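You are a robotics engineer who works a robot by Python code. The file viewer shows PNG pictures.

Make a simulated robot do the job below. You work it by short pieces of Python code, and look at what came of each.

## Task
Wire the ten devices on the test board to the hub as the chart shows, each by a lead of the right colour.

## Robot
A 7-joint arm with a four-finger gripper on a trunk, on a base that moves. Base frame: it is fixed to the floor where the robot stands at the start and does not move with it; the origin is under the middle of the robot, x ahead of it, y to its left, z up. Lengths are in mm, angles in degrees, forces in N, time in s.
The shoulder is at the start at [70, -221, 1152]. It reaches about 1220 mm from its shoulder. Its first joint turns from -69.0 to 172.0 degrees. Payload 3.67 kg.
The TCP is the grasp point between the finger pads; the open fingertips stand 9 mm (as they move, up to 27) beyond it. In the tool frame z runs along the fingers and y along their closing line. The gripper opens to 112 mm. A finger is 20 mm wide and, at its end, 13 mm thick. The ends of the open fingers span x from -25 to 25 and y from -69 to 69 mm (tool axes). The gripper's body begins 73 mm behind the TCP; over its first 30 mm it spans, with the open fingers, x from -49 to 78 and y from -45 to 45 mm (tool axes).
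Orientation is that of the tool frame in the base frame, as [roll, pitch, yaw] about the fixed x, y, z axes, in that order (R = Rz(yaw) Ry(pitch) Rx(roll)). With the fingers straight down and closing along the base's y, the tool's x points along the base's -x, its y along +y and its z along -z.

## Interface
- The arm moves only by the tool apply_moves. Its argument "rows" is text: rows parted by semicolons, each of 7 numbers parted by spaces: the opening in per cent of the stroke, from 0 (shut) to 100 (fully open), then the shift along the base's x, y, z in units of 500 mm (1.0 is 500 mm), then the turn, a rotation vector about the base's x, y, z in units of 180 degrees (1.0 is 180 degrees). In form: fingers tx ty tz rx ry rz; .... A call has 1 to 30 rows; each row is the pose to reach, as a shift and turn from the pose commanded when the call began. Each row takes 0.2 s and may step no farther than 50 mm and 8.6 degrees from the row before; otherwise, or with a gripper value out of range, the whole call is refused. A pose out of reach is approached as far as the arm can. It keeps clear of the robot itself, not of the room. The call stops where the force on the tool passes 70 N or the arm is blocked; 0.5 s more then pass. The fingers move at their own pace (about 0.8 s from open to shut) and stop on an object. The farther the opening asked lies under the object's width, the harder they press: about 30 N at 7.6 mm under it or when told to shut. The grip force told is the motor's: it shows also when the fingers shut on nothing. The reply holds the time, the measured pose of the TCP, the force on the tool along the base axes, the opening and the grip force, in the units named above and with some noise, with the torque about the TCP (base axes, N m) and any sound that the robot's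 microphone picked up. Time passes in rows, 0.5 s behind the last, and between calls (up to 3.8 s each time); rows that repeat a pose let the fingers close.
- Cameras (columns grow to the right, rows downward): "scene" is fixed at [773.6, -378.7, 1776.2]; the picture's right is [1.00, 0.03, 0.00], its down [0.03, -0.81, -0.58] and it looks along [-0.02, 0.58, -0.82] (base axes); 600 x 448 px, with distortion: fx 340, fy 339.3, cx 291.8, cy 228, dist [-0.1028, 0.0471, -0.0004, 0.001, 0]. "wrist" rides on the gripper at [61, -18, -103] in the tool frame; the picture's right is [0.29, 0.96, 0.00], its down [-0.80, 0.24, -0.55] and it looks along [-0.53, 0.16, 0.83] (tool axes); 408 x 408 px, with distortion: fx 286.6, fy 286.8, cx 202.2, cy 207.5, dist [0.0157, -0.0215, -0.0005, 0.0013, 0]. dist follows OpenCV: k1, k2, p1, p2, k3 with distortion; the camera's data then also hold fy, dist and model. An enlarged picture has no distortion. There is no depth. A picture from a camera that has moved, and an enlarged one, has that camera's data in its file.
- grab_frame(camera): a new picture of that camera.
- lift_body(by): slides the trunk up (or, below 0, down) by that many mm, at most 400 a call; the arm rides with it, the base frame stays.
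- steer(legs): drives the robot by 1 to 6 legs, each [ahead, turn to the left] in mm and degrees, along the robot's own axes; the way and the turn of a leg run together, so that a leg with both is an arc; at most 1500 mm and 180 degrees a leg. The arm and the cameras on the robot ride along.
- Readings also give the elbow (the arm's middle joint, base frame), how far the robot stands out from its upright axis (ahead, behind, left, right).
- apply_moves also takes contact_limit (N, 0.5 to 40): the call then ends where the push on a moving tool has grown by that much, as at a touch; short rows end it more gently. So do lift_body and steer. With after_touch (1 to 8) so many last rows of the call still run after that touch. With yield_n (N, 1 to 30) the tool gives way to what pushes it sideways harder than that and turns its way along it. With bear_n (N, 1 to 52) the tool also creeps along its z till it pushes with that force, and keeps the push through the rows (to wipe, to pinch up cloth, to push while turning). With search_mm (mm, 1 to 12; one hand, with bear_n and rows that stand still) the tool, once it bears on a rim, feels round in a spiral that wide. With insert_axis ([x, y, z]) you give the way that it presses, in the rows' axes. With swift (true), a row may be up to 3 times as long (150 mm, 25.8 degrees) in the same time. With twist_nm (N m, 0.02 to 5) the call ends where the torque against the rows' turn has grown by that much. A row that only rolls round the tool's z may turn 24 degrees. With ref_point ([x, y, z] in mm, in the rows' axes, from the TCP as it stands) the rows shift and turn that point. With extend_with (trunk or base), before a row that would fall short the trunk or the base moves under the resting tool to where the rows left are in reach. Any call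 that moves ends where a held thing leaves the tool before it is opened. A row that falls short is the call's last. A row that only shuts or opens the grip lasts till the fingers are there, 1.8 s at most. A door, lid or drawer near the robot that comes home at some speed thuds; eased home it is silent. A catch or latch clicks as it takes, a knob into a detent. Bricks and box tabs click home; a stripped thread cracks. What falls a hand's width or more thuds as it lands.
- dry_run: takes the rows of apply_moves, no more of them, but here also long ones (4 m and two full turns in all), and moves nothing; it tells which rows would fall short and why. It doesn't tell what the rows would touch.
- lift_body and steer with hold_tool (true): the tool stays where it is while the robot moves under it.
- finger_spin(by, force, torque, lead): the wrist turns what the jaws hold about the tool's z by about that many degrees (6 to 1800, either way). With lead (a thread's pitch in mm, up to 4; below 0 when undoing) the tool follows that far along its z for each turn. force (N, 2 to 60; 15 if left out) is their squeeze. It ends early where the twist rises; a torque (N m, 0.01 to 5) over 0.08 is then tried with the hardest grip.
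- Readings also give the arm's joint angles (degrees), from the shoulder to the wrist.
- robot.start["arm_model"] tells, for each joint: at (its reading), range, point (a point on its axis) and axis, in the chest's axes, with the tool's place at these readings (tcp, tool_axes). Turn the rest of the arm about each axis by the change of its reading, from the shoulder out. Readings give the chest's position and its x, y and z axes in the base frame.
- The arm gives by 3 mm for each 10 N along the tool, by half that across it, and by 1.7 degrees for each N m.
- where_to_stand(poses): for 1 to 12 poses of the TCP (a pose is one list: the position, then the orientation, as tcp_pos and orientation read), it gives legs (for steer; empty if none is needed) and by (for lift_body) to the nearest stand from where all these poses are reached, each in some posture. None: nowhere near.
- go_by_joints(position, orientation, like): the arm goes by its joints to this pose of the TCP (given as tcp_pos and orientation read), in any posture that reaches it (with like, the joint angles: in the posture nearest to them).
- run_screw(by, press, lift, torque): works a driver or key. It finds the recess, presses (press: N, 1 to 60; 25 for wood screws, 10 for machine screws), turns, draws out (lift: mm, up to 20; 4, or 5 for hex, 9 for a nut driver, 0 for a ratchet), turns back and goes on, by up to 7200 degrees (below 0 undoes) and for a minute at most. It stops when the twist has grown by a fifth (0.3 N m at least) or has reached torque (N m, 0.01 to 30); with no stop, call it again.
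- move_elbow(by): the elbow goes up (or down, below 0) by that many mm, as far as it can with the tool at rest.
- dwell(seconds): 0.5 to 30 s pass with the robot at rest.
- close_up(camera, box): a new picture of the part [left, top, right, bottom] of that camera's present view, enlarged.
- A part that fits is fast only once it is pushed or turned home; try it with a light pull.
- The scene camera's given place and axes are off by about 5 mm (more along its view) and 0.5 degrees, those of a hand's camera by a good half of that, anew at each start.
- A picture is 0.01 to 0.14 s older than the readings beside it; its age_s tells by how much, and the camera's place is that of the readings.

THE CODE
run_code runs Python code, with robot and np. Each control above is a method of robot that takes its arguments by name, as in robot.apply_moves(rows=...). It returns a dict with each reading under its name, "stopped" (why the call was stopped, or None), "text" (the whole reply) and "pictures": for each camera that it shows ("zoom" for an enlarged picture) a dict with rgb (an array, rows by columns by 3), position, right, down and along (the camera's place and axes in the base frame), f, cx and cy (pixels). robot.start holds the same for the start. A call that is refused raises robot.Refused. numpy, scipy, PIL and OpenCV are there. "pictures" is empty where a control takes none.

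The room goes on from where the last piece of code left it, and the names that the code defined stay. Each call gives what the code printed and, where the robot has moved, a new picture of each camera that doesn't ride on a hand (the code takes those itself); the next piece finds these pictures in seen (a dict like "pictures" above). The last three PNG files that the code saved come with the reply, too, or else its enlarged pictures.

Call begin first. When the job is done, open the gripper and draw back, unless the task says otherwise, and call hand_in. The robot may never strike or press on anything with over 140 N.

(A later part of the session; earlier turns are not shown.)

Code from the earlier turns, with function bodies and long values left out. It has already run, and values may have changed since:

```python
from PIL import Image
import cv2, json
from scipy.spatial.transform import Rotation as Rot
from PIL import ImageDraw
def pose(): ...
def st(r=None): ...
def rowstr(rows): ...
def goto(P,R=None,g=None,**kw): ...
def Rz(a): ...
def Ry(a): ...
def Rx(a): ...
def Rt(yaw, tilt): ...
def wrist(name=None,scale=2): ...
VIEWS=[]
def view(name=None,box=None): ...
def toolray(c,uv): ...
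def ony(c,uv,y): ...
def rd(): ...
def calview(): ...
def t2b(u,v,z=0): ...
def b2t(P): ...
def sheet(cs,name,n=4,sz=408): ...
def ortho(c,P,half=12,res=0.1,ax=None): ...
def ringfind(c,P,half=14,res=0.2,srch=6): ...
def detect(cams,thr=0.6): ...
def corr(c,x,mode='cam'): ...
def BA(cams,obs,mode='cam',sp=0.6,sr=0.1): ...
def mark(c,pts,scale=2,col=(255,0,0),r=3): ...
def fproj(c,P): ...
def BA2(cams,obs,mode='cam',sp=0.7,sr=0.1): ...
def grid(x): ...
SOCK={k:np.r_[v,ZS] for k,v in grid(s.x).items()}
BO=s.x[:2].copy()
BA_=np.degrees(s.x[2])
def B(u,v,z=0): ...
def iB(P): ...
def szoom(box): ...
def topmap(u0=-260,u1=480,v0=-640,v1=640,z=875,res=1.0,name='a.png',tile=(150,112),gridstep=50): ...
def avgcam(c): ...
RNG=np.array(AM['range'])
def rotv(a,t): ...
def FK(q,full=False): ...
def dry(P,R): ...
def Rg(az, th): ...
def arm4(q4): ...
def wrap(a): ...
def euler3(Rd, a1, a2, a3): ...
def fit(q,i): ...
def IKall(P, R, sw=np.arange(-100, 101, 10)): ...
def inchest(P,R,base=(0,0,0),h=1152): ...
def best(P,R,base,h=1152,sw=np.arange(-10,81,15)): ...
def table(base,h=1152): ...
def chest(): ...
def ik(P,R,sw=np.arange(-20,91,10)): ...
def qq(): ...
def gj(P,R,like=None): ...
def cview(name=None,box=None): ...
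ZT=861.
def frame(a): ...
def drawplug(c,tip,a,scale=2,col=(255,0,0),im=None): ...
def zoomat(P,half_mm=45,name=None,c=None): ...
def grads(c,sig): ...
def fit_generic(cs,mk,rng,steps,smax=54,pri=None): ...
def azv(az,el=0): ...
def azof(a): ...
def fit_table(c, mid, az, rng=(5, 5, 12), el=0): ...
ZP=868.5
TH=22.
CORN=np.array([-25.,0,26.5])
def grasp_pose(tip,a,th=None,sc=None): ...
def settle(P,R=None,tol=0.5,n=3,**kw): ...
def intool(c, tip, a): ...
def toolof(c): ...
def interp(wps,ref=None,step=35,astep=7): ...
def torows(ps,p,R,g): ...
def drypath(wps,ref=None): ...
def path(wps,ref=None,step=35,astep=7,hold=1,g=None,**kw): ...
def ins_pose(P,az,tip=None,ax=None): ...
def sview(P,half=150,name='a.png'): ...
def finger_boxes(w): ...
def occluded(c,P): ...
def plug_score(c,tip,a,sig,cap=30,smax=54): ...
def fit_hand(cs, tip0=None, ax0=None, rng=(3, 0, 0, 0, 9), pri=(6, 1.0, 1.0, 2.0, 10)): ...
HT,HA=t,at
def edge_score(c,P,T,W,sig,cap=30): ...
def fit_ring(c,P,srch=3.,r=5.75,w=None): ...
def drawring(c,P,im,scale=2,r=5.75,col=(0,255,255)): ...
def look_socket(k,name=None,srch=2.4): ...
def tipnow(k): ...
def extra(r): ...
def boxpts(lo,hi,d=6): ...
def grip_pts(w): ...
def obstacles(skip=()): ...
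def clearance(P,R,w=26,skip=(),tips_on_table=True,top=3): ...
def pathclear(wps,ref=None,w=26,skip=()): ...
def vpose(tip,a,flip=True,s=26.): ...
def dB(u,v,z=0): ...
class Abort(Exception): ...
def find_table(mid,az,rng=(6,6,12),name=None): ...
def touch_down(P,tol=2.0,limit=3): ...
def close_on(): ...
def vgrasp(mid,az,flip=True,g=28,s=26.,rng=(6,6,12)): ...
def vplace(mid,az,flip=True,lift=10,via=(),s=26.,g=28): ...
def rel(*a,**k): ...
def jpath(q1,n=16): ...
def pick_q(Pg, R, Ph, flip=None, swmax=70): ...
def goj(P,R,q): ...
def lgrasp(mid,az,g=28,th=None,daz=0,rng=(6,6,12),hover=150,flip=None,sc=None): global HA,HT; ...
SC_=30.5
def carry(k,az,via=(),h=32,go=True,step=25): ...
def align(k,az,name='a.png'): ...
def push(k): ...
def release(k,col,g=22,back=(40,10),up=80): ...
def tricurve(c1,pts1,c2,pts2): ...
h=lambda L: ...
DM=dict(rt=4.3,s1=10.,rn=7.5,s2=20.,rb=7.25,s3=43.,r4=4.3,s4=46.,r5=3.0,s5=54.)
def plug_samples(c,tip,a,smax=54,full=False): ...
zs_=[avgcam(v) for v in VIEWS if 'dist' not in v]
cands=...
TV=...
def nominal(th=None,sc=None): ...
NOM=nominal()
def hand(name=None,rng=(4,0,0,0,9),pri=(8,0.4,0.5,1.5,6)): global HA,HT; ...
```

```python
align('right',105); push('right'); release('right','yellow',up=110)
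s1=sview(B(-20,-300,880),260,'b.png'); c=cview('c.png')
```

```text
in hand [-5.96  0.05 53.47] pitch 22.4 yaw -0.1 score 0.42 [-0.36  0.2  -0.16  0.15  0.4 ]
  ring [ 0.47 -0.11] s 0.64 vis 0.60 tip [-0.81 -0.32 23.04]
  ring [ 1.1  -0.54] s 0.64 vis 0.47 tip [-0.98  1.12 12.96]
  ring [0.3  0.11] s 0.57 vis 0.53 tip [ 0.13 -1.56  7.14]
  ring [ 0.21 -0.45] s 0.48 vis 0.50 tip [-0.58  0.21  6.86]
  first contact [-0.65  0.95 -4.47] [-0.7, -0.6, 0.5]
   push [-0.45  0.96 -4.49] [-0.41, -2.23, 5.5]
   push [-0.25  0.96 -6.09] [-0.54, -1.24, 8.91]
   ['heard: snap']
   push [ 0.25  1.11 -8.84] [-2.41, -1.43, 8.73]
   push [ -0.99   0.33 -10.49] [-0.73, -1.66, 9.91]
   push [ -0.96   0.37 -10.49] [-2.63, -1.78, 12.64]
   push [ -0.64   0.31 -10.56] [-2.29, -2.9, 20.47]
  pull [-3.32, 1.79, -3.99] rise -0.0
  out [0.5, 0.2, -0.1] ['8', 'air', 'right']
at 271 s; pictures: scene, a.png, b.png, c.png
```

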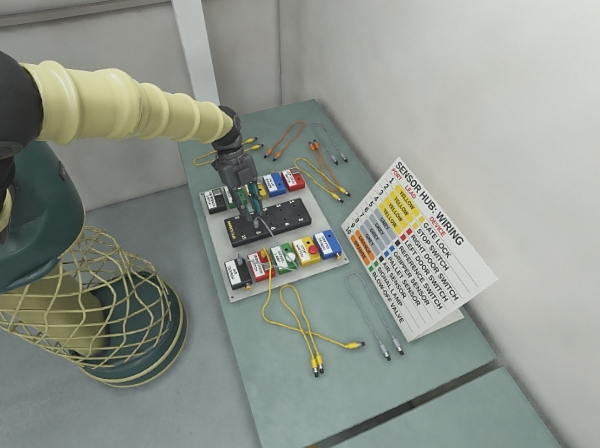

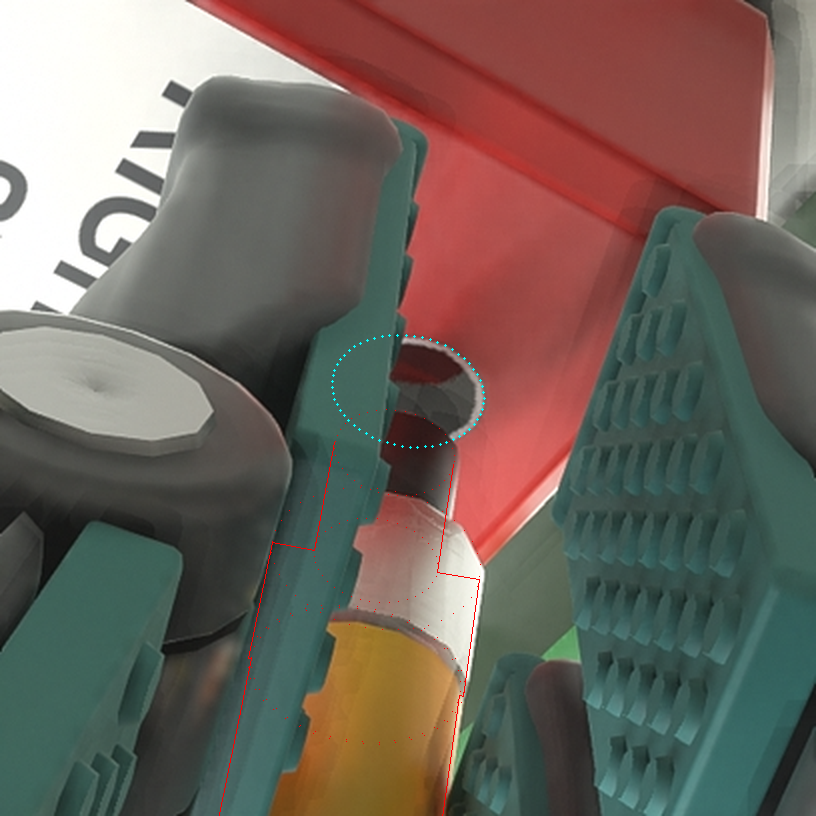

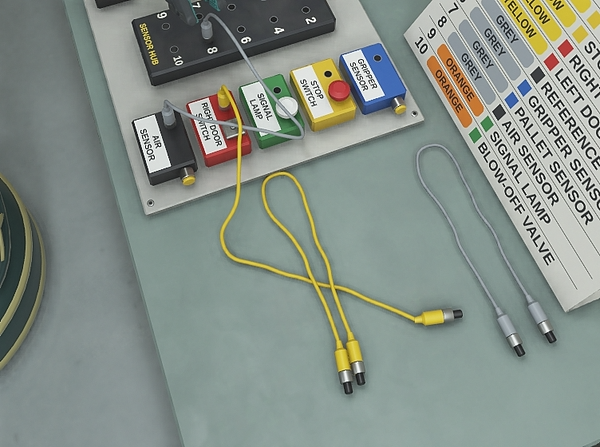

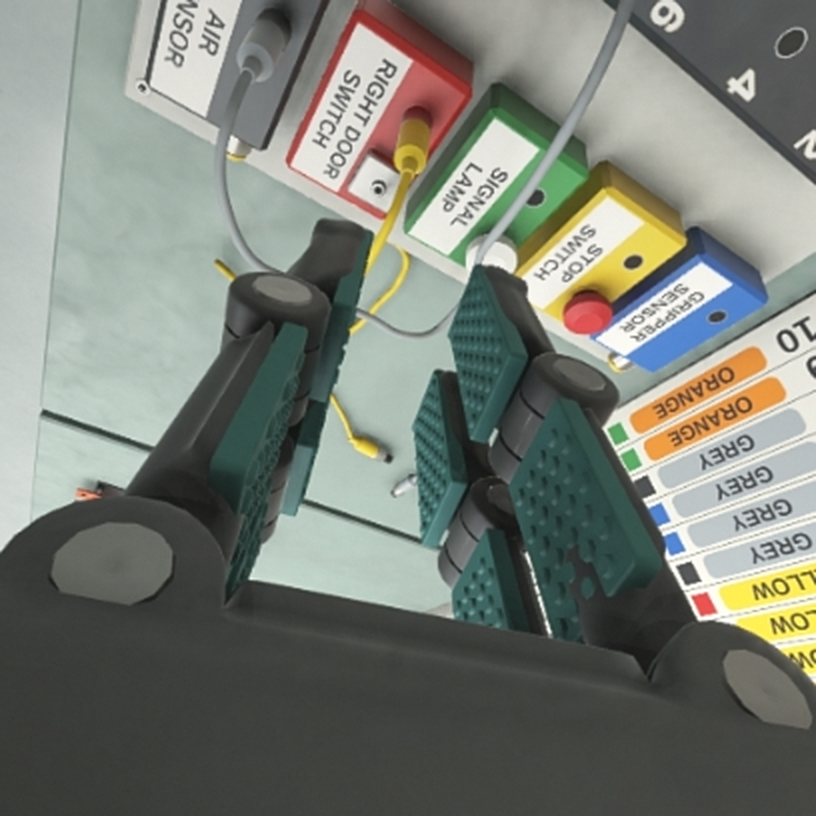

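```python
M=topmap(-230,260,-640,-200,z=866,res=0.5,name='a.png',tile=(110,82))
```

```text
at 271 s; pictures: a.png
```

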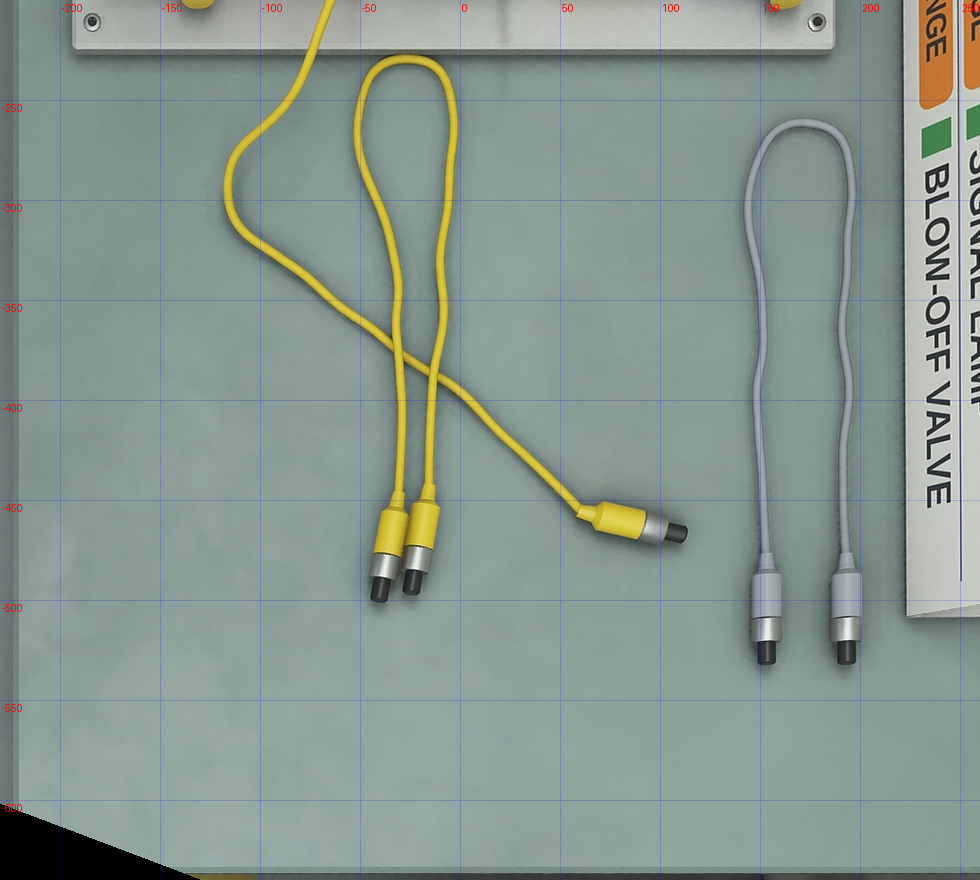

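```python
def vmove(P,R,g=None,hover=170):
    # get to a hover above P with upright fingers
    p,R0=pose(); top=max(P[2]+hover,1050)
    wps=[(np.r_[p[:2],max(p[2],1050)],R0),(np.r_[P[:2],top],R)]
    d=drypath(wps+[(P,R)]); cl=pathclear(wps,None,35)
    if 'every row' in d and cl[0]>30:
        r=path(wps,g=g)
        if r['stopped']: raise Abort('stopped')
    else:
        print('  by joints:',d[:80],cl); path(wps[:1],g=g)
        q,m,sw=pick_q(P,R,wps[1][0]); goj(wps[1][0],R,q)
def wmap(c,cen,half=60,z=863,res=0.15,name='a.png',marks=()):
    us=np.arange(cen[0]-half,cen[0]+half,res); vs=np.arange(cen[1]+half,cen[1]-half,-res); U,V=np.meshgrid(us,vs)
    pts=(Rz(BA_)@np.stack([U.ravel(),V.ravel(),np.full(U.size,z)])).T+np.r_[BO,0]
    q=fproj(c,pts).reshape(U.shape+(2,)).astype(np.float32); im=Image.fromarray(cv2.remap(c['rgb'],q[...,0],q[...,1],cv2.INTER_CUBIC)); d=ImageDraw.Draw(im,'RGBA'); gs=10 if half<=70 else 50
    for u in range(int(np.ceil(us[0]/gs))*gs,int(us[-1]),gs):
        x=(u-us[0])/res; d.line([x,0,x,im.height],fill=(0,0,255,50)); d.text((x+2,2),str(u),fill=(255,0,0,255))
    for v in range(int(np.ceil(vs[-1]/gs))*gs,int(vs[0]),gs):
        y=(vs[0]-v)/res; d.line([0,y,im.width,y],fill=(0,0,255,50)); d.text((2,y+2),str(v),fill=(255,0,0,255))
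    if name: im.save(name)
    return im
R=Rg(90,90); P=B(-8,-315,ZT+26.5)
print(clearance(P,R,16))
vmove(P,R,g=45); path([(P+[0,0,50],R)],hold=2); print(qq())
c=cview('b.png'); wmap(c,(-10,-315),60)
```

```text
[(34.5, 'table', 'knuckle'), (68.0, 'plate', 'tip'), (76.8, 'lamp', 'cam')]
[133.8  56.6  17.   97.7 111.7  55.1 -67.2]
at 275 s; pictures: scene, b.png, a.png
```

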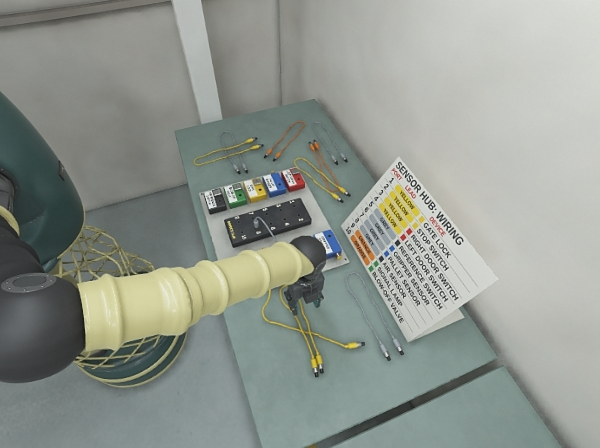

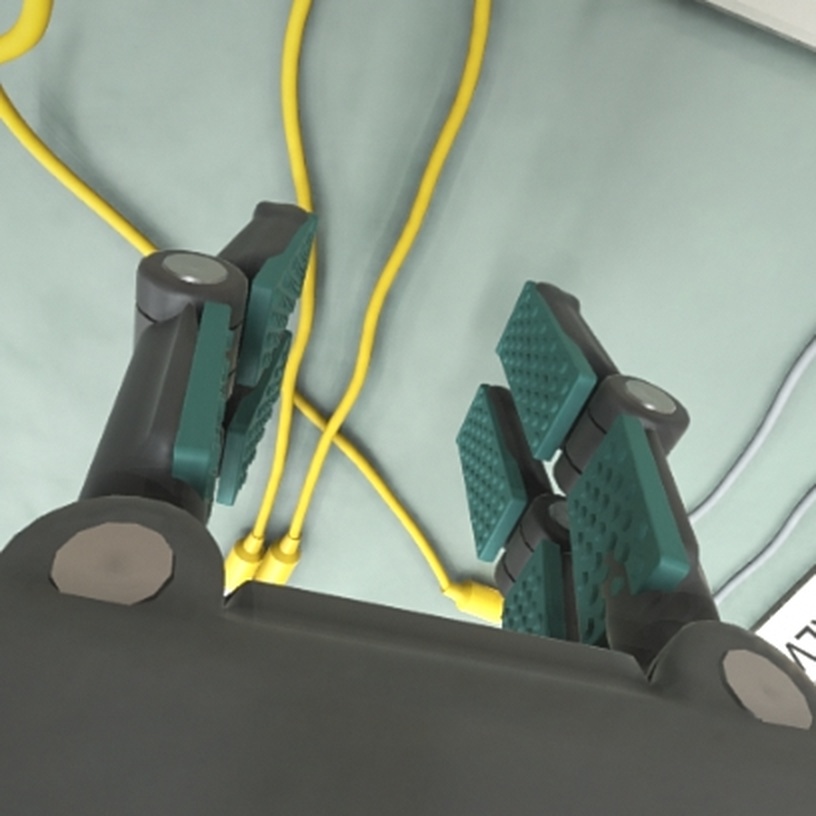

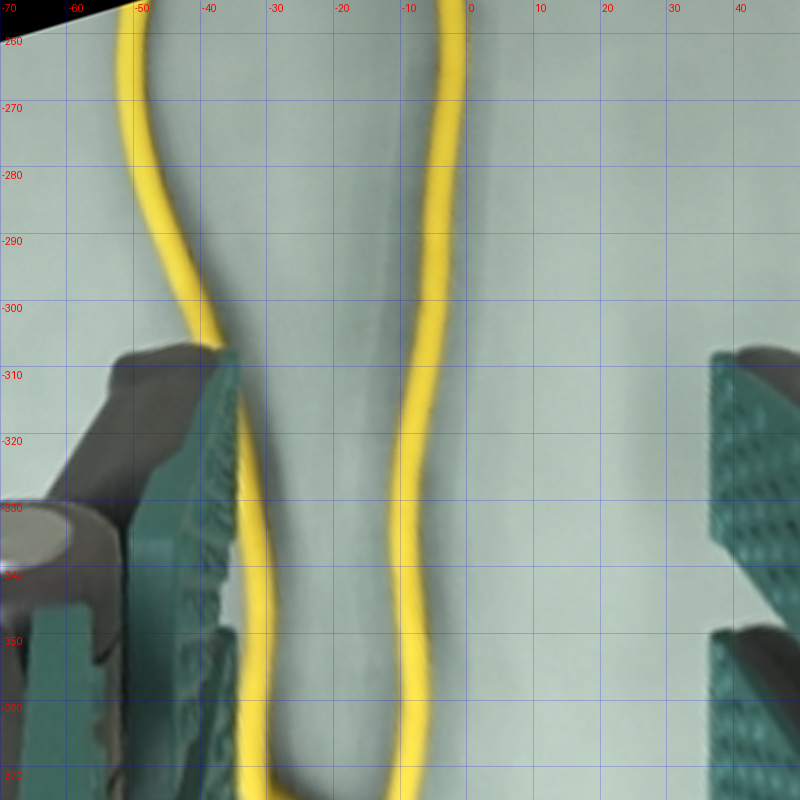

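```python
P=B(-6,-305,ZT+26.5); R=Rg(87,90)
rel(g=14.5,hold=3); settle(P+[0,0,18],R,tol=1,n=2); settle(P+[0,0,7],R,tol=1,n=2,step=4)
touch_down(P); r=rel(g=0,hold=4); st()
c=cview('a.png')
p,R=pose()
path([(p+[0,0,8],R),(p+dB(22,0,8),Rz(14)@R)],step=5,astep=3); st()
c=cview('b.png')
s1=sview(B(20,-420,880),150,'c.png')
```

```text
touch [-0.53 -0.42 -1.  ] True
t 283.4 p [787.4, 9.0, 886.3] o [-179.9, 0.2, 109.8] F [-0.1, -1.1, -0.7] T [-0.03, -0.01, 0.03] w 4.4 gf 31.0 stop None
t 286.3 p [808.5, 19.3, 894.8] o [-180.0, 0.4, 123.8] F [0.6, 0.3, -0.2] T [0.03, 0.01, 0.0] w 3.9 gf 29.1 stop None
at 288 s; pictures: scene, a.png, b.png, c.png
```

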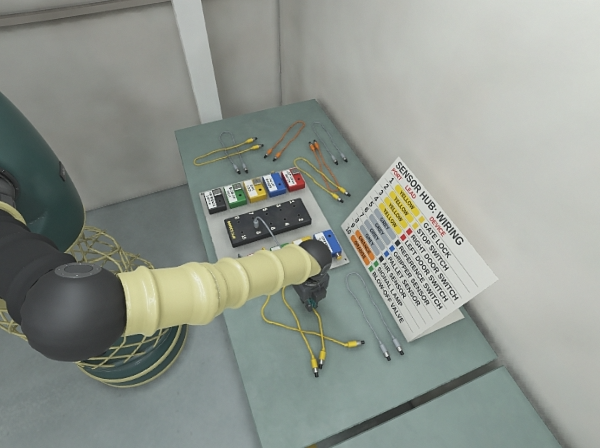

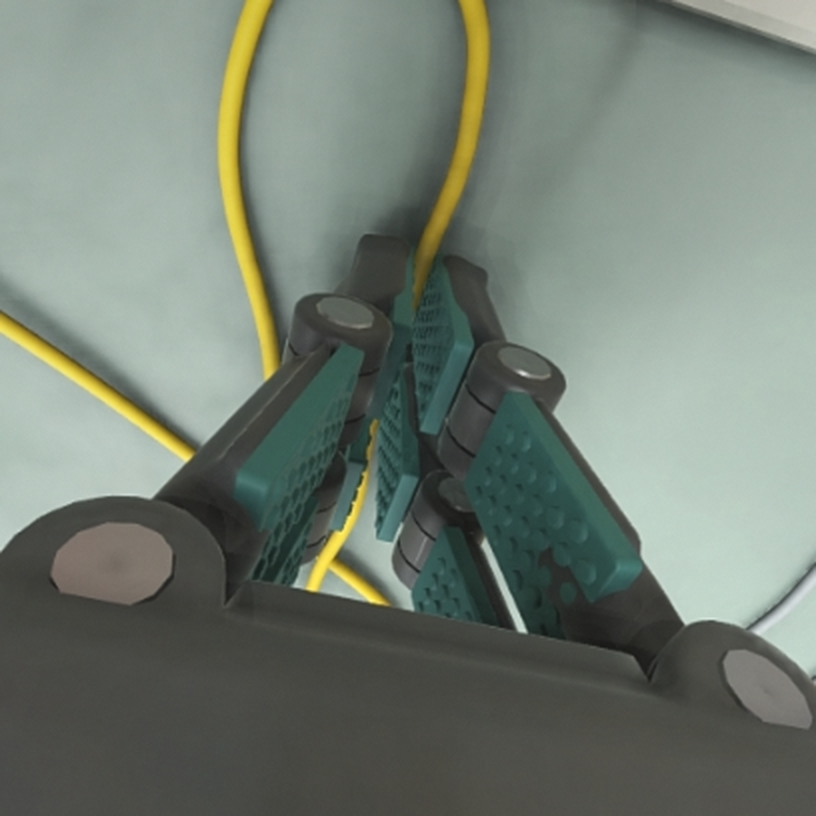

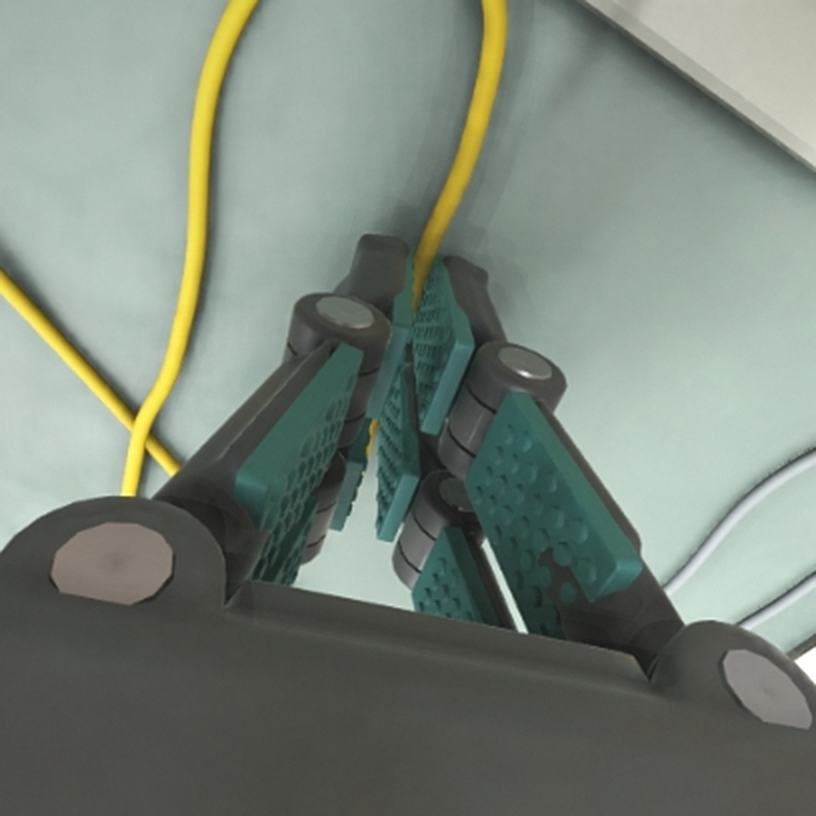

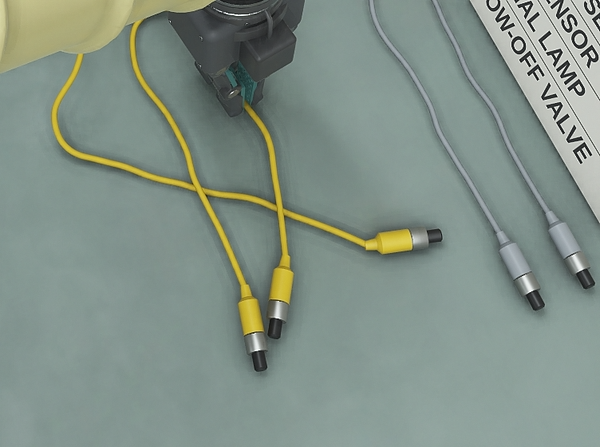

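```python
p,R=pose()
path([(p+dB(48,-14,0),Rz(-20)@R)],step=5,astep=3); st()
s1=sview(B(20,-420,880),150,'c.png')
```

```text
t 294.6 p [856.0, 24.1, 894.1] o [-179.9, 0.3, 103.9] F [-0.2, -0.1, 0.8] T [0.01, 0.0, 0.03] w 3.9 gf 29.0 stop None
at 295 s; pictures: scene, c.png
```

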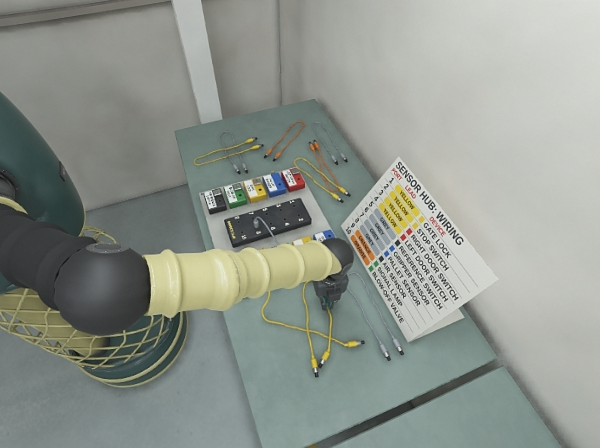

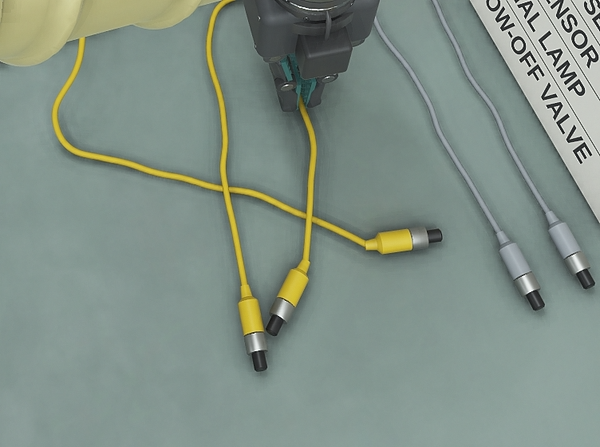

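```python
p,R=pose()
path([(p+dB(22,20,0),Rz(-20)@R),(p+dB(22,20,-6),Rz(-20)@R)],step=5,astep=3); rel(g=16,hold=3); rel((0,0,60),step=15,g=28)
path([(B(20,-330,1060),Rg(90,90))])
M=topmap(-130,220,-560,-330,z=ZP,res=0.35,name='a.png',tile=(110,82))
```

```text
at 306 s; pictures: scene, a.png
```

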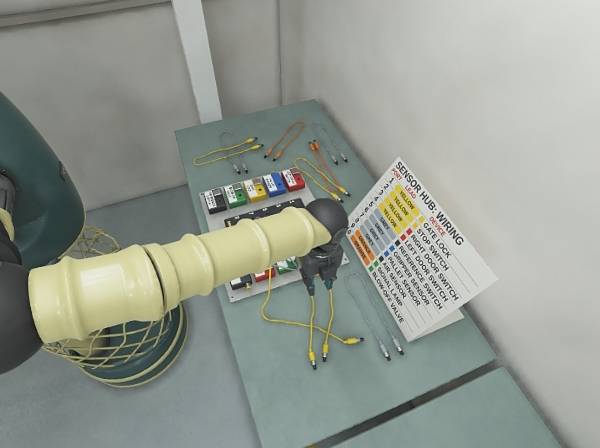

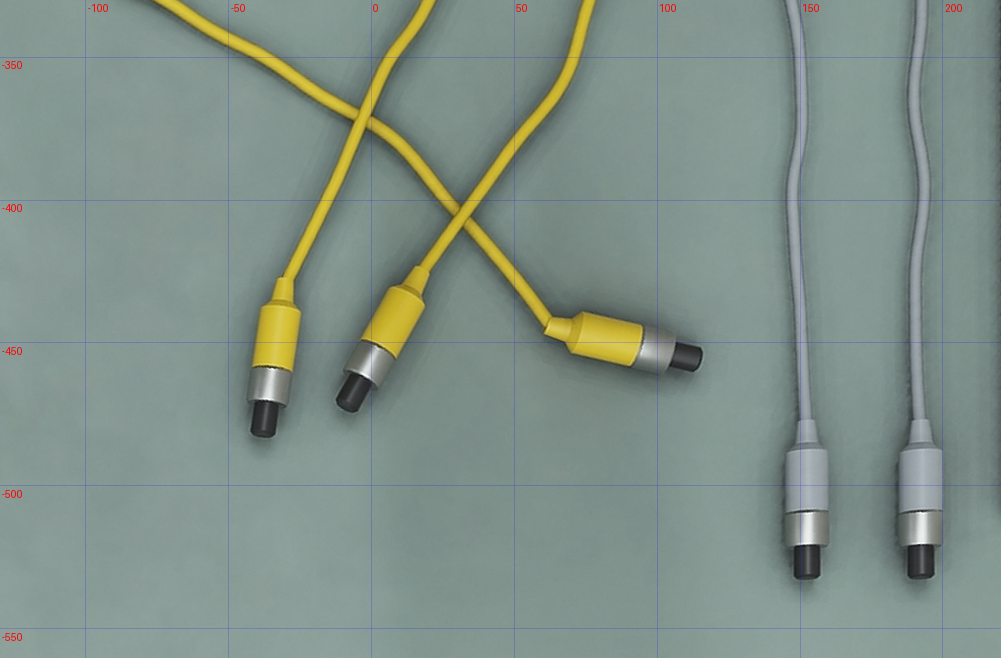

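```python
def lgrasp(mid,az,g=28,th=None,daz=0,rng=(6,6,12),hover=170,flip=None,sc=None,nxt=None):
    global HT,HA,NOM
    a=azv(az); tip=np.array(mid)+a*25
    def gp(tip,a):
        a2=Rz(daz)@a; return grasp_pose(tip-a*30+a2*30,a2,th,sc)
    P,R=gp(tip,a); cl=clearance(P,R,g*1.12); print('  clear',cl)
    if cl[0][0]<1: raise Abort('clearance')
    p,R0=pose()
    if np.degrees(Rot.from_matrix(R@R0.T).magnitude())>25 or np.linalg.norm((p-P)[:2])>80:
        q,m,sw=pick_q(P,R,P+[0,0,hover],flip); print('  margin %.0f swivel %d'%(m,sw))
        if p[2]<1065: path([(np.r_[p[:2],1070],R0)])
        goj(P+[0,0,hover],R,q)
    path([(P+[0,0,30],R)],g=max(g,28),step=25,hold=2)
    tip,a=find_table(mid,az,rng,'a.png'); P,R=gp(tip,a); cl=clearance(P,R,g*1.12)
    if cl[0][0]<1: print(cl); raise Abort('clearance')
    if g<28: rel(g=g,hold=2)
    settle(P+[0,0,16],R,tol=1,n=2); settle(P+[0,0,6],R,tol=1,n=2,step=4)
    touch_down(P); close_on()
    rel((0,0,25),step=8,hold=2)
    NOM=nominal(th,sc); hand('b.png')
lgrasp(B(3,-452,ZP),-119,g=22); print(qq())
for via in ([(-10,-390,975,-135),(-20,-300,1000,-175),(20,-220,1010,140),(84,-140,1000,95)],[(20,-390,975,-90),(30,-300,1000,-20),(30,-220,1010,50),(84,-140,1000,85)]):
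    carry('stop',via[-1][3],via=via,go=False)
```

```text
clear [(12.0, 'table', 'knuckle'), (40.2, 'button', 'wrist'), (44.8, 'dev', 'wrist')]
  margin 31 swivel -20
  joint path: clear (112.6, 'table', 'knuckle') zmin 995 dev 78 [120.   5. -26.  82. 130.  70. 133.]
Traceback (most recent call last):
  File "code67", line 22, in <module>
    lgrasp(B(3,-452,ZP),-119,g=22); print(qq())
    ~~~~~~^^^^^^^^^^^^^^^^^^^^^^^^
  File "code67", line 13, in lgrasp
    goj(P+[0,0,hover],R,q)
    ~~~^^^^^^^^^^^^^^^^^^^
  File "code51", line 21, in goj
    if cl[0]<45 or dev>180 or zmin<min(a[2],b[2])-45: raise Abort('joint path')
                                                      ^^^^^^^^^^^^^^^^^^^^^^^^^
Abort: joint path
at 306 s; pictures: scene
```

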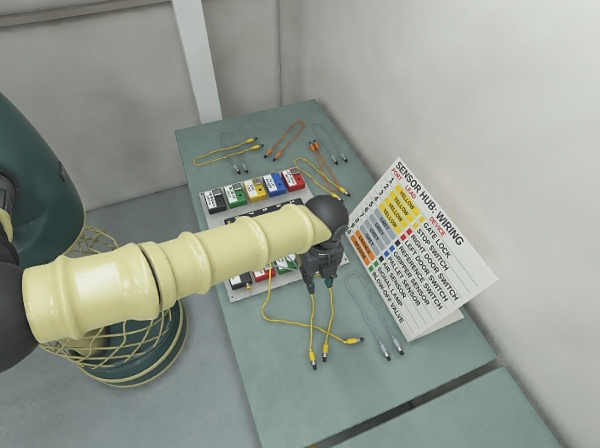

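```python
a=azv(-119); P,R=grasp_pose(B(3,-452,ZP)+a*25,a)
for o in ik(P,R): print(int(o[0]),o[1],o[2].round())
print(qq())
T0_,A0_=nominal()
car=[ins_pose(B(*v[:3]),v[3],T0_,A0_) for v in [(-10,-390,975,-135),(-20,-300,1000,-175),(20,-220,1010,140),(84,-140,1000,95),(84,-132,895,95)]]
for mid in (165,-15):
    wps=[(B(-10,-420,1080),Rg(mid,80)),(P+[0,0,150],R),(P,R)]
    print(mid,drypath(wps),pathclear(wps[:2]))
    print(mid,drypath(wps+car))
```

```text
36 0 [108.  19.  -6.  74. -68. -78. -33.]
36 -10 [107.  13. -14.  74. -59. -73. -36.]
30 10 [109.  25.   2.  74. -76. -84. -31.]
30 -20 [105.   8. -22.  74. 130.  68. 140.]
30 -20 [105.   8. -22.  74. -50. -68. -40.]
27 -10 [107.  13. -14.  74. 121.  73. 144.]
24 0 [108.  19.  -6.  74. 112.  78. 147.]
24 20 [108.  31.  10.  74. -84. -90. -30.]
22 10 [109.  25.   2.  74. 104.  84. 149.]
21 20 [108.  31.  10.  74.  96.  90. 150.]
18 30 [106.  36.  20.  74. -91. -97. -30.]
18 30 [106.  36.  20.  74.  89.  97. 150.]
12 40 [ 103.   41.   30.   74.  -99. -103.  -30.]
12 40 [103.  41.  30.  74.  81. 103. 150.]
6 50 [  98.   46.   41.   74. -107. -109.  -32.]
6 50 [ 98.  46.  41.  74.  72. 109. 148.]
0 60 [  92.   50.   54.   74. -116. -115.  -34.]
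0 60 [ 92.  50.  54.  74.  64. 115. 146.]
[142.8  55.7  19.   93.4 117.3  67.2 -72.1]
165 would fall short: row 9, 10, 11, 12, 13, 14, 15, 16 (row 9: joint 6, 7 at its end (1 is at the shoulder); short by 5.0 mm and 11.0 degrees; another posture of the arm reaches the last pose; with extend_with the robot looks for a place from which the rows are in reach) (113.1, 'chart', 'wrist')
165 would fall short: row 5, 6, 7, 8, 9, 10, 11, 12, 13 (row 5: joint 7 at its end (1 is at the shoulder); short by 12.0 mm and 26.0 degrees; another posture of the arm reaches the last pose; with extend_with the robot looks for a place from which the rows are in reach)
-15 every row is in reach (116.2, 'chart', 'wrist')
-15 would fall short: row 16, 17, 18, 19, 20 (row 16: joint 5, 7 at its end (1 is at the shoulder); short by 33.0 mm and 18.0 degrees; another posture of the arm reaches the last pose; with extend_with the robot looks for a place from which the rows are in reach)
at 306 s; pictures: scene
```

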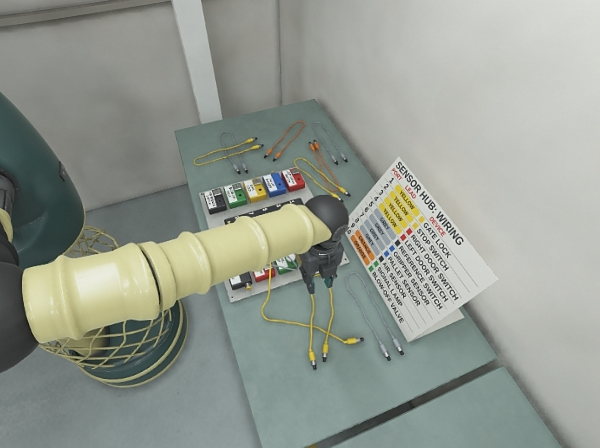

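```python
def lowest_over_board(p,R):
    X,L=grip_pts(35); Q=((X@R.T+p)-np.r_[BO,0])@Rz(BA_); m=(np.abs(Q[:,0])<260)&(np.abs(Q[:,1])<280)
    return Q[m,2].min() if m.any() else 2000.
def goj(P,R,q,go=True):
    ps=jpath(q,20); cl=min(clearance(p,Rm,35)[0] for p,Rm in ps); lo=min(lowest_over_board(p,Rm) for p,Rm in ps)
    c,Rc=chest(); dmin=min(np.linalg.norm((p-c)[:2]) for p,_ in ps)
    print('  joint path: clear',cl,'low over board %.0f, nearest to trunk %.0f'%(lo,dmin),q.round())
    if cl[0]<45 or lo<1000 or dmin<420: raise Abort('joint path')
    if not go: return
    qa=qq(); n=int(np.ceil(np.abs(q-qa).max()/75))
    for i in range(1,n+1):
        qi=qa+(q-qa)*i/n; p,Rm=FK(qi); c,Rc=chest()
        r=gj(P,R,q) if i==n else gj(c+Rc@p,Rc@Rm,qi)
        if r['stopped']: raise Abort('gj stopped')
        if np.abs(qq()-qi).max()>35: print(qq(),qi); 
def pick_q(Pg,R,Ph,flip=None,swmax=70):
    sg=[o for o in ik(Pg,R) if o[1]<=swmax and (flip is None or (o[2][5]>0)==flip)]; sh=ik(Ph,R); best=None
    for o in sg:
        for h in sh:
            if h[1]==o[1] and np.abs(h[2]-o[2]).max()<50:
                cost=-min(o[0],h[0]+5,30)+0.02*np.abs(h[2]-qq()).sum()+0.08*abs(o[1]-30)
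                if best is None or cost<best[0]: best=(cost,h[2],o[0],o[1])
    if best is None: raise Abort('no posture')
    return best[1],best[2],best[3]
path([(B(-60,-420,1100),Rg(90,90))])
lgrasp(B(3,-452,ZP),-119,g=22,flip=False); print(qq())
via=[(-10,-390,975,-135),(-20,-300,1000,-175),(20,-220,1010,140),(84,-140,1000,95)]
carry('stop',via[-1][3],via=via,go=False)
```

```text
clear [(12.0, 'table', 'knuckle'), (40.2, 'button', 'wrist'), (44.8, 'dev', 'wrist')]
  margin 31 swivel 10
  joint path: clear (57.6, 'chart', 'tip') low over board 967, nearest to trunk 910 [125.  23.  -3.  82. -74. -88. -38.]
Traceback (most recent call last):
  File "code69", line 27, in <module>
    lgrasp(B(3,-452,ZP),-119,g=22,flip=False); print(qq())
    ~~~~~~^^^^^^^^^^^^^^^^^^^^^^^^^^^^^^^^^^^
  File "code67", line 13, in lgrasp
    goj(P+[0,0,hover],R,q)
    ~~~^^^^^^^^^^^^^^^^^^^
  File "code69", line 9, in goj
    if cl[0]<45 or lo<1000 or dmin<420: raise Abort('joint path')
                                        ^^^^^^^^^^^^^^^^^^^^^^^^^
Abort: joint path
at 308 s; pictures: scene
```

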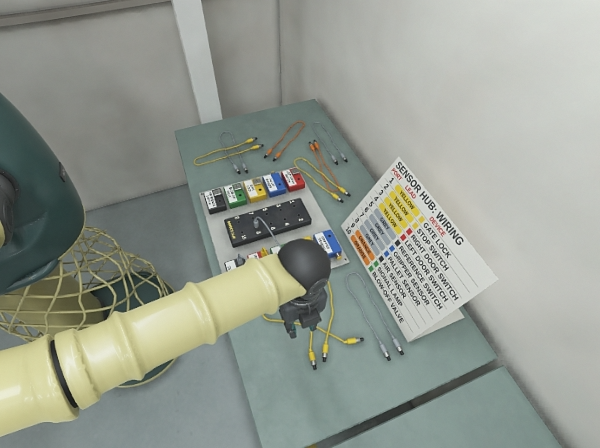

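```python
def jcheck(qs,n=10):
    c,Rc=chest(); cl=(1e9,); lo=2000; dmin=1e9
    for a,b in zip(qs[:-1],qs[1:]):
        for t in np.linspace(0,1,n):
            p,R=FK(a+(b-a)*t); p=c+Rc@p; R=Rc@R
            cl=min(cl,clearance(p,R,35)[0]); lo=min(lo,lowest_over_board(p,R)); dmin=min(dmin,np.linalg.norm((p-c)[:2]))
    return cl,lo,dmin
def goj(P,R,q,go=True):
    qa=qq(); ok=None
    for d1,d4 in ((0,0),(10,0),(10,10),(20,0),(20,15),(30,10),(30,-10),(40,0)):
        qm=(qa+q)/2+np.array([d1,0,0,d4,0,0,0]); qm=np.clip(qm,RNG[:,0]+4,RNG[:,1]-4)
        cl,lo,dmin=jcheck([qa,qm,q])
        if cl[0]>60 and lo>1010 and dmin>420: ok=qm; break
    print('  joint path: clear',cl,'low over board %.0f, trunk %.0f'%(lo,dmin),(d1,d4),q.round())
    if ok is None: raise Abort('joint path')
    if not go: return
    seq=[]
    for a,b in (((qa,q),) if (d1,d4)==(0,0) else ((qa,qm),(qm,q))):
        n=int(np.ceil(np.abs(b-a).max()/70)); seq+=[a+(b-a)*i/n for i in range(1,n+1)]
    for i,qi in enumerate(seq):
        p,Rm=FK(qi); c,Rc=chest()
        r=gj(P,R,q) if i==len(seq)-1 else gj(c+Rc@p,Rc@Rm,qi)
        if r['stopped']: raise Abort('gj stopped')
        if np.abs(qq()-qi).max()>35: print('  off posture',qq(),qi)
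lgrasp(B(3,-452,ZP),-119,g=22,flip=False); print(qq())
via=[(-10,-390,975,-135),(-20,-300,1000,-175),(20,-220,1010,140),(84,-140,1000,95)]
carry('stop',via[-1][3],via=via,go=False)
```

```text
clear [(12.0, 'table', 'knuckle'), (40.2, 'button', 'wrist'), (44.8, 'dev', 'wrist')]
  margin 31 swivel 10
  joint path: clear (86.6, 'chart', 'tip') low over board 1040, trunk 910 (10, 0) [125.  23.  -3.  82. -74. -88. -38.]
  plug [  -8.89 -470.49] az -119.2 score 0.57 [-3.07 -1.37 -0.16]
  touch [ 0.79  0.47 -0.01] True
  grip 14.7 30.0
  in hand [-5.96 -0.01 53.71] pitch 22.5 yaw -0.7 score 0.40 [-0.13  0.04  0.11  0.67  0.52]
[111.3  22.3  -1.7  75.7 -72.1 -82.5 -32.6]
   every row is in reach | path (47.9, 'button', 'tip') | final [(9.3, 'dev', 'tip'), (12.4, 'button', 'tip'), (32.9, 'hub', 'tip'), (34.1, 'lamp', 'tip')]
at 327 s; pictures: scene, a.png, b.png
```

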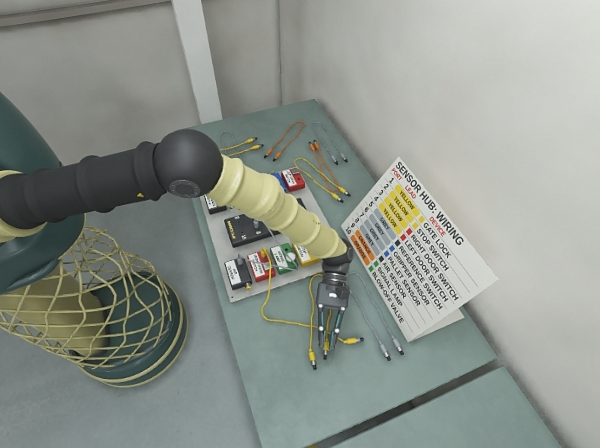

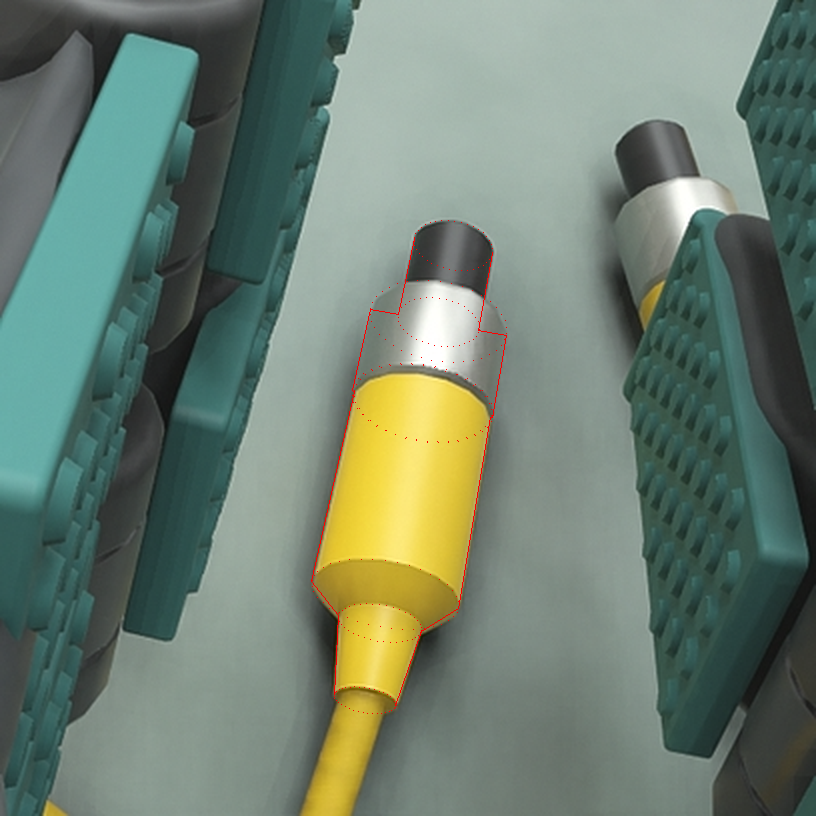

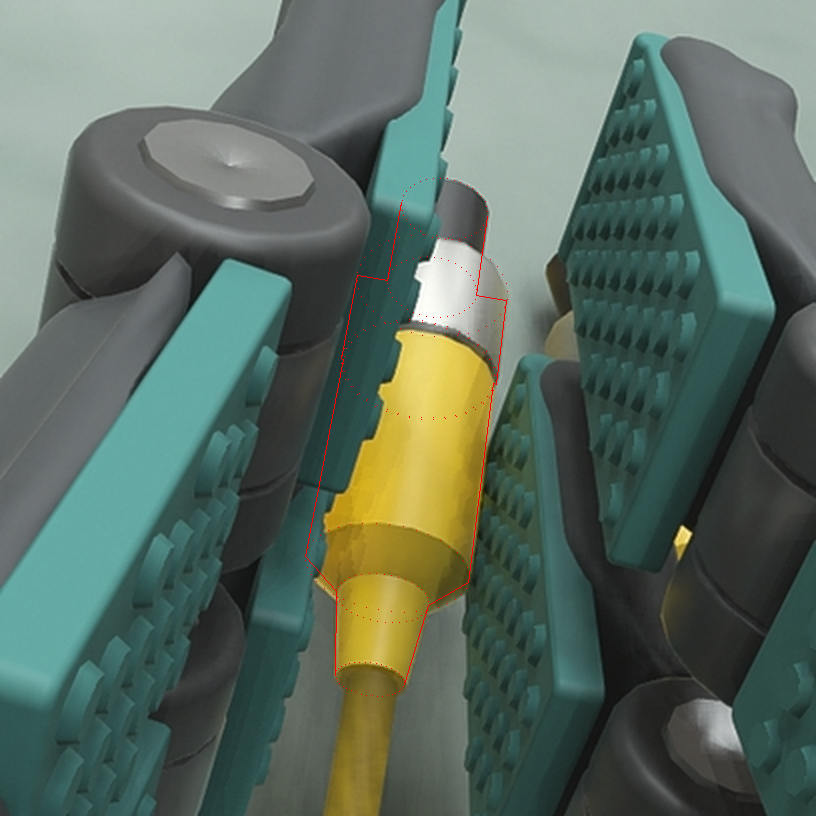

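```python
def hold_to(*vs,step=15,go=True):
    wps=[ins_pose(B(*v[:3]),v[3],HT,HA) if len(v)==4 else v for v in vs]
    d=drypath(wps,HT); cl=pathclear(wps,HT,15); print('  ',d[:150],cl)
    if not go: return
    if 'every row' not in d or cl[0]<5: raise Abort('hold_to')
    r=path(wps,HT,step=step,astep=5,hold=2); print('  q',qq(),'F',r['force'])
    if r['stopped']: raise Abort('stopped')
p,R=pose()
hold_to((p+[0,0,45],R),(-10,-400,975,-135),(10,-320,1000,-190),(50,-260,1005,130))
s1=sview(B(30,-320,900),230,'a.png'); c=cview('b.png')
```

```text
every row is in reach (58.1, 'table', 'knuckle')
  q [145.1  14.2 -10.1 107.9 -49.2 -24.2  80.1] F [-0.5, -0.2, -0.2]
at 338 s; pictures: scene, a.png, b.png
```

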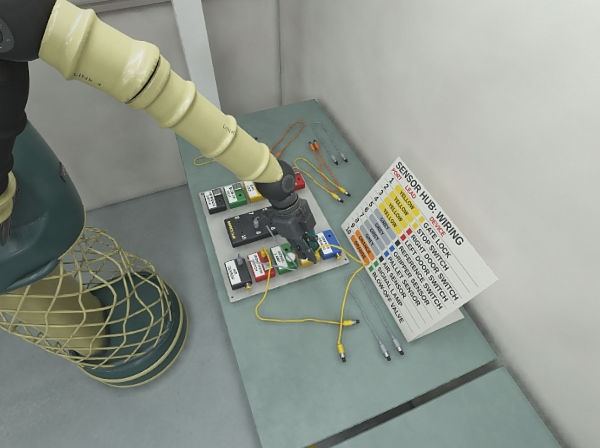

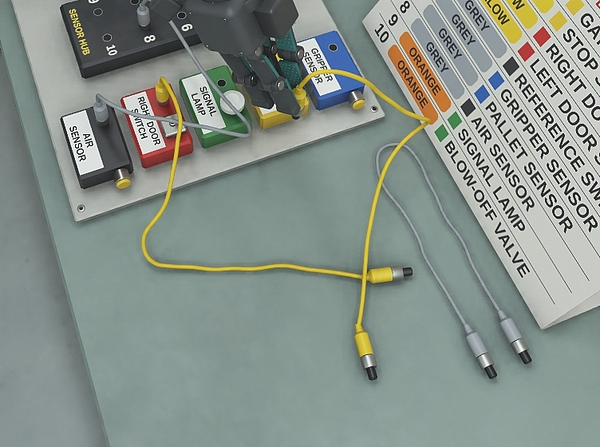

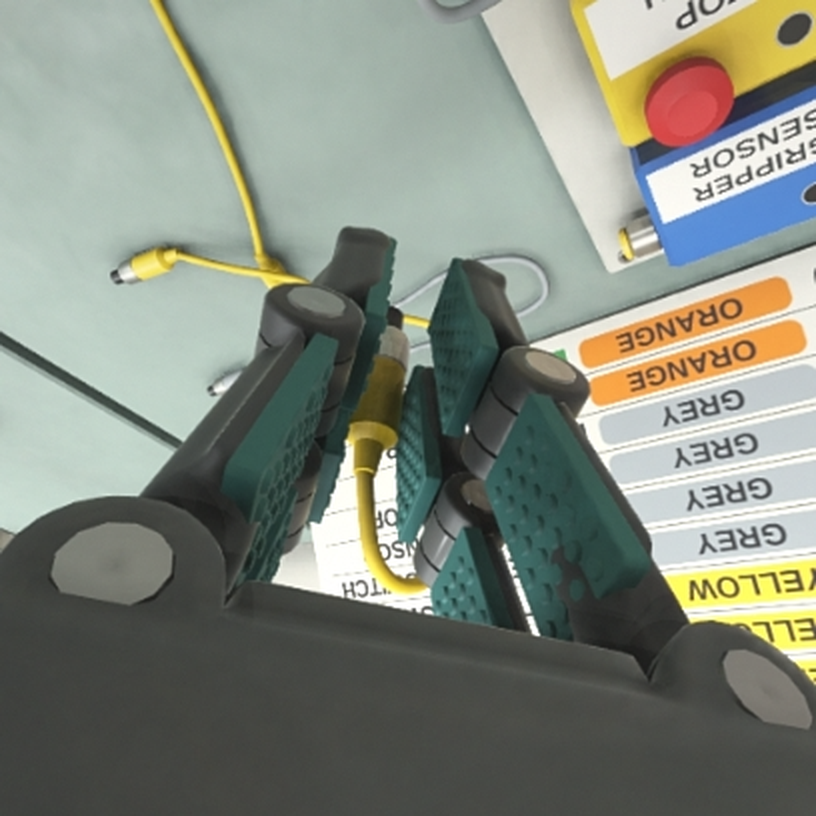

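```python
def carry(k,az,via=(),h=32,go=True,step=15,lift=0,hh=100):
    p,R=pose(); wps=[(p+[0,0,lift],R)] if lift else []
    for v in via:
        wps.append(ins_pose(B(*v[:3]),v[3],HT,HA) if len(v)==4 else v)
    wps+=[ins_pose(SOCK[k]+[0,0,max(h,hh)],az,HT,HA),ins_pose(SOCK[k]+[0,0,h],az,HT,HA)]
    d=drypath(wps,HT); cl=pathclear(wps,HT,15); cf=clearance(*ins_pose(SOCK[k]-[0,0,10],az,HT,HA),25,top=4)
    print('  ',d[:200],'| path',cl,'| final',cf)
    if not go: return
    if 'every row' not in d or cl[0]<3 or cf[0][0]<0.5: raise Abort('carry')
    r=path(wps,HT,step=step,astep=5,hold=2); print('  q',qq(),'F',r['force'])
    if r['stopped']: raise Abort('carry stopped')
    if np.linalg.norm(pose()[0]-wps[-1][0])>8: raise Abort('carry short')
carry('stop',90)
s1=sview(B(30,-300,900),230,'a.png'); c=cview('b.png')
```

```text
every row is in reach | path (48.5, 'button', 'tip') | final [(10.0, 'dev', 'tip'), (13.7, 'button', 'tip'), (34.2, 'lamp', 'tip'), (34.5, 'hub', 'tip')]
  q [130.1  -1.5  -5.8  93.5 -27.6 -39.8 112.7] F [0.0, 0.4, -0.9]
at 342 s; pictures: scene, a.png, b.png
```

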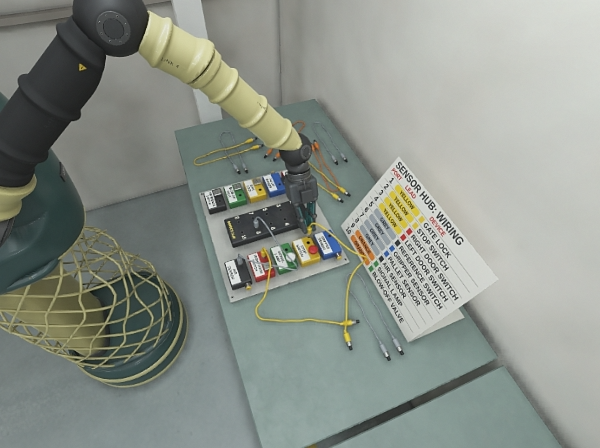

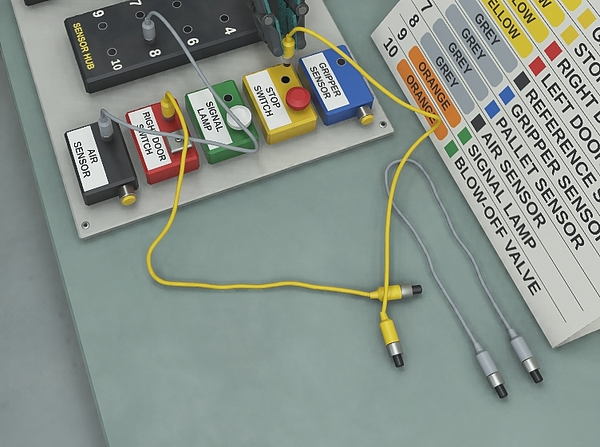

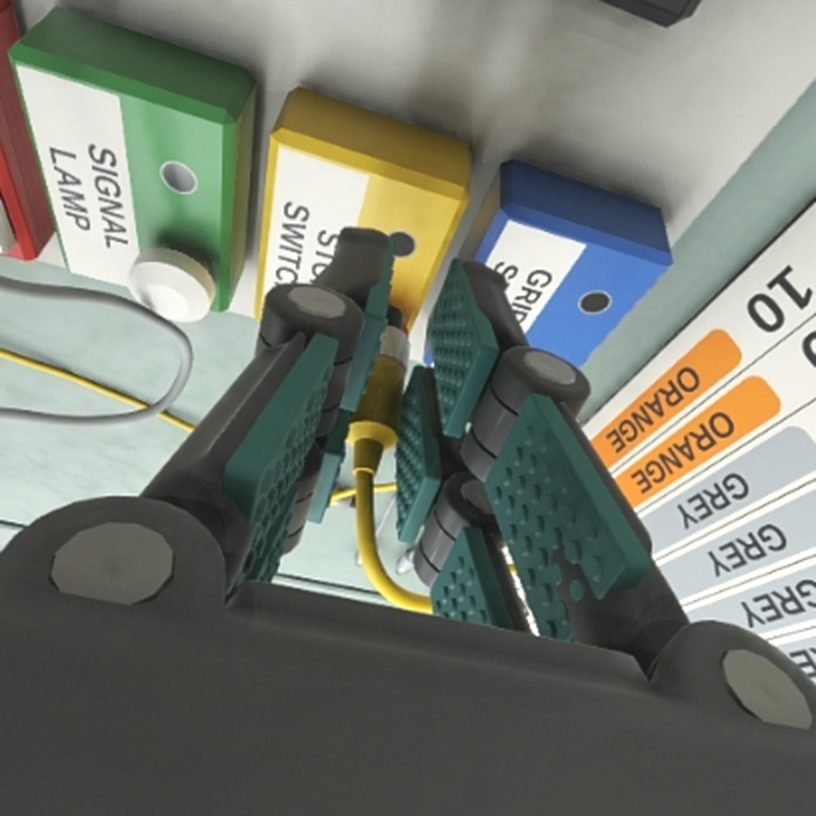

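```python
align('stop',90); push('stop'); release('stop','yellow',up=110)
M=topmap(-200,290,-580,-60,z=ZP,res=0.5,name='b.png',tile=(110,82))
```

```text
in hand [-5.63  0.1  53.67] pitch 23.0 yaw -0.6 score 0.42 [-0.05  0.04  0.16  0.57  1.02]
  ring [0.56 0.09] s 0.48 vis 0.55 tip [-0.07 -0.81 24.12]
  ring [0.68 0.98] s 0.51 vis 0.42 tip [ 0.41  0.08 11.09]
  ring [0.01 0.11] s 0.44 vis 0.45 tip [0.72 0.04 7.76]
  ring [ 0.48 -0.55] s 0.41 vis 0.48 tip [-0.34 -0.02  6.63]
  first contact [ 1.66  0.21 -5.62] [-1.1, 1.3, 1.0]
   push [ 1.77  0.31 -5.67] [-0.91, 0.4, 4.93]
   push [-0.48  0.29 -7.52] [0.52, 0.9, 9.57]
   push [ 0.69  1.1  -9.98] [-1.08, -0.84, 9.66]
   ['heard: snap']
   push [  0.42  -0.07 -11.83] [-1.13, -0.63, 9.46]
   push [  0.42  -0.08 -11.88] [0.76, -1.42, 13.51]
   push [  0.36  -0.08 -11.89] [-1.38, -1.48, 19.84]
  pull [-2.13, 0.81, -4.55] rise -0.5
  out [-0.3, -0.8, -0.4] ['8', 'air', 'right', 'stop']
at 364 s; pictures: scene, a.png, b.png
```

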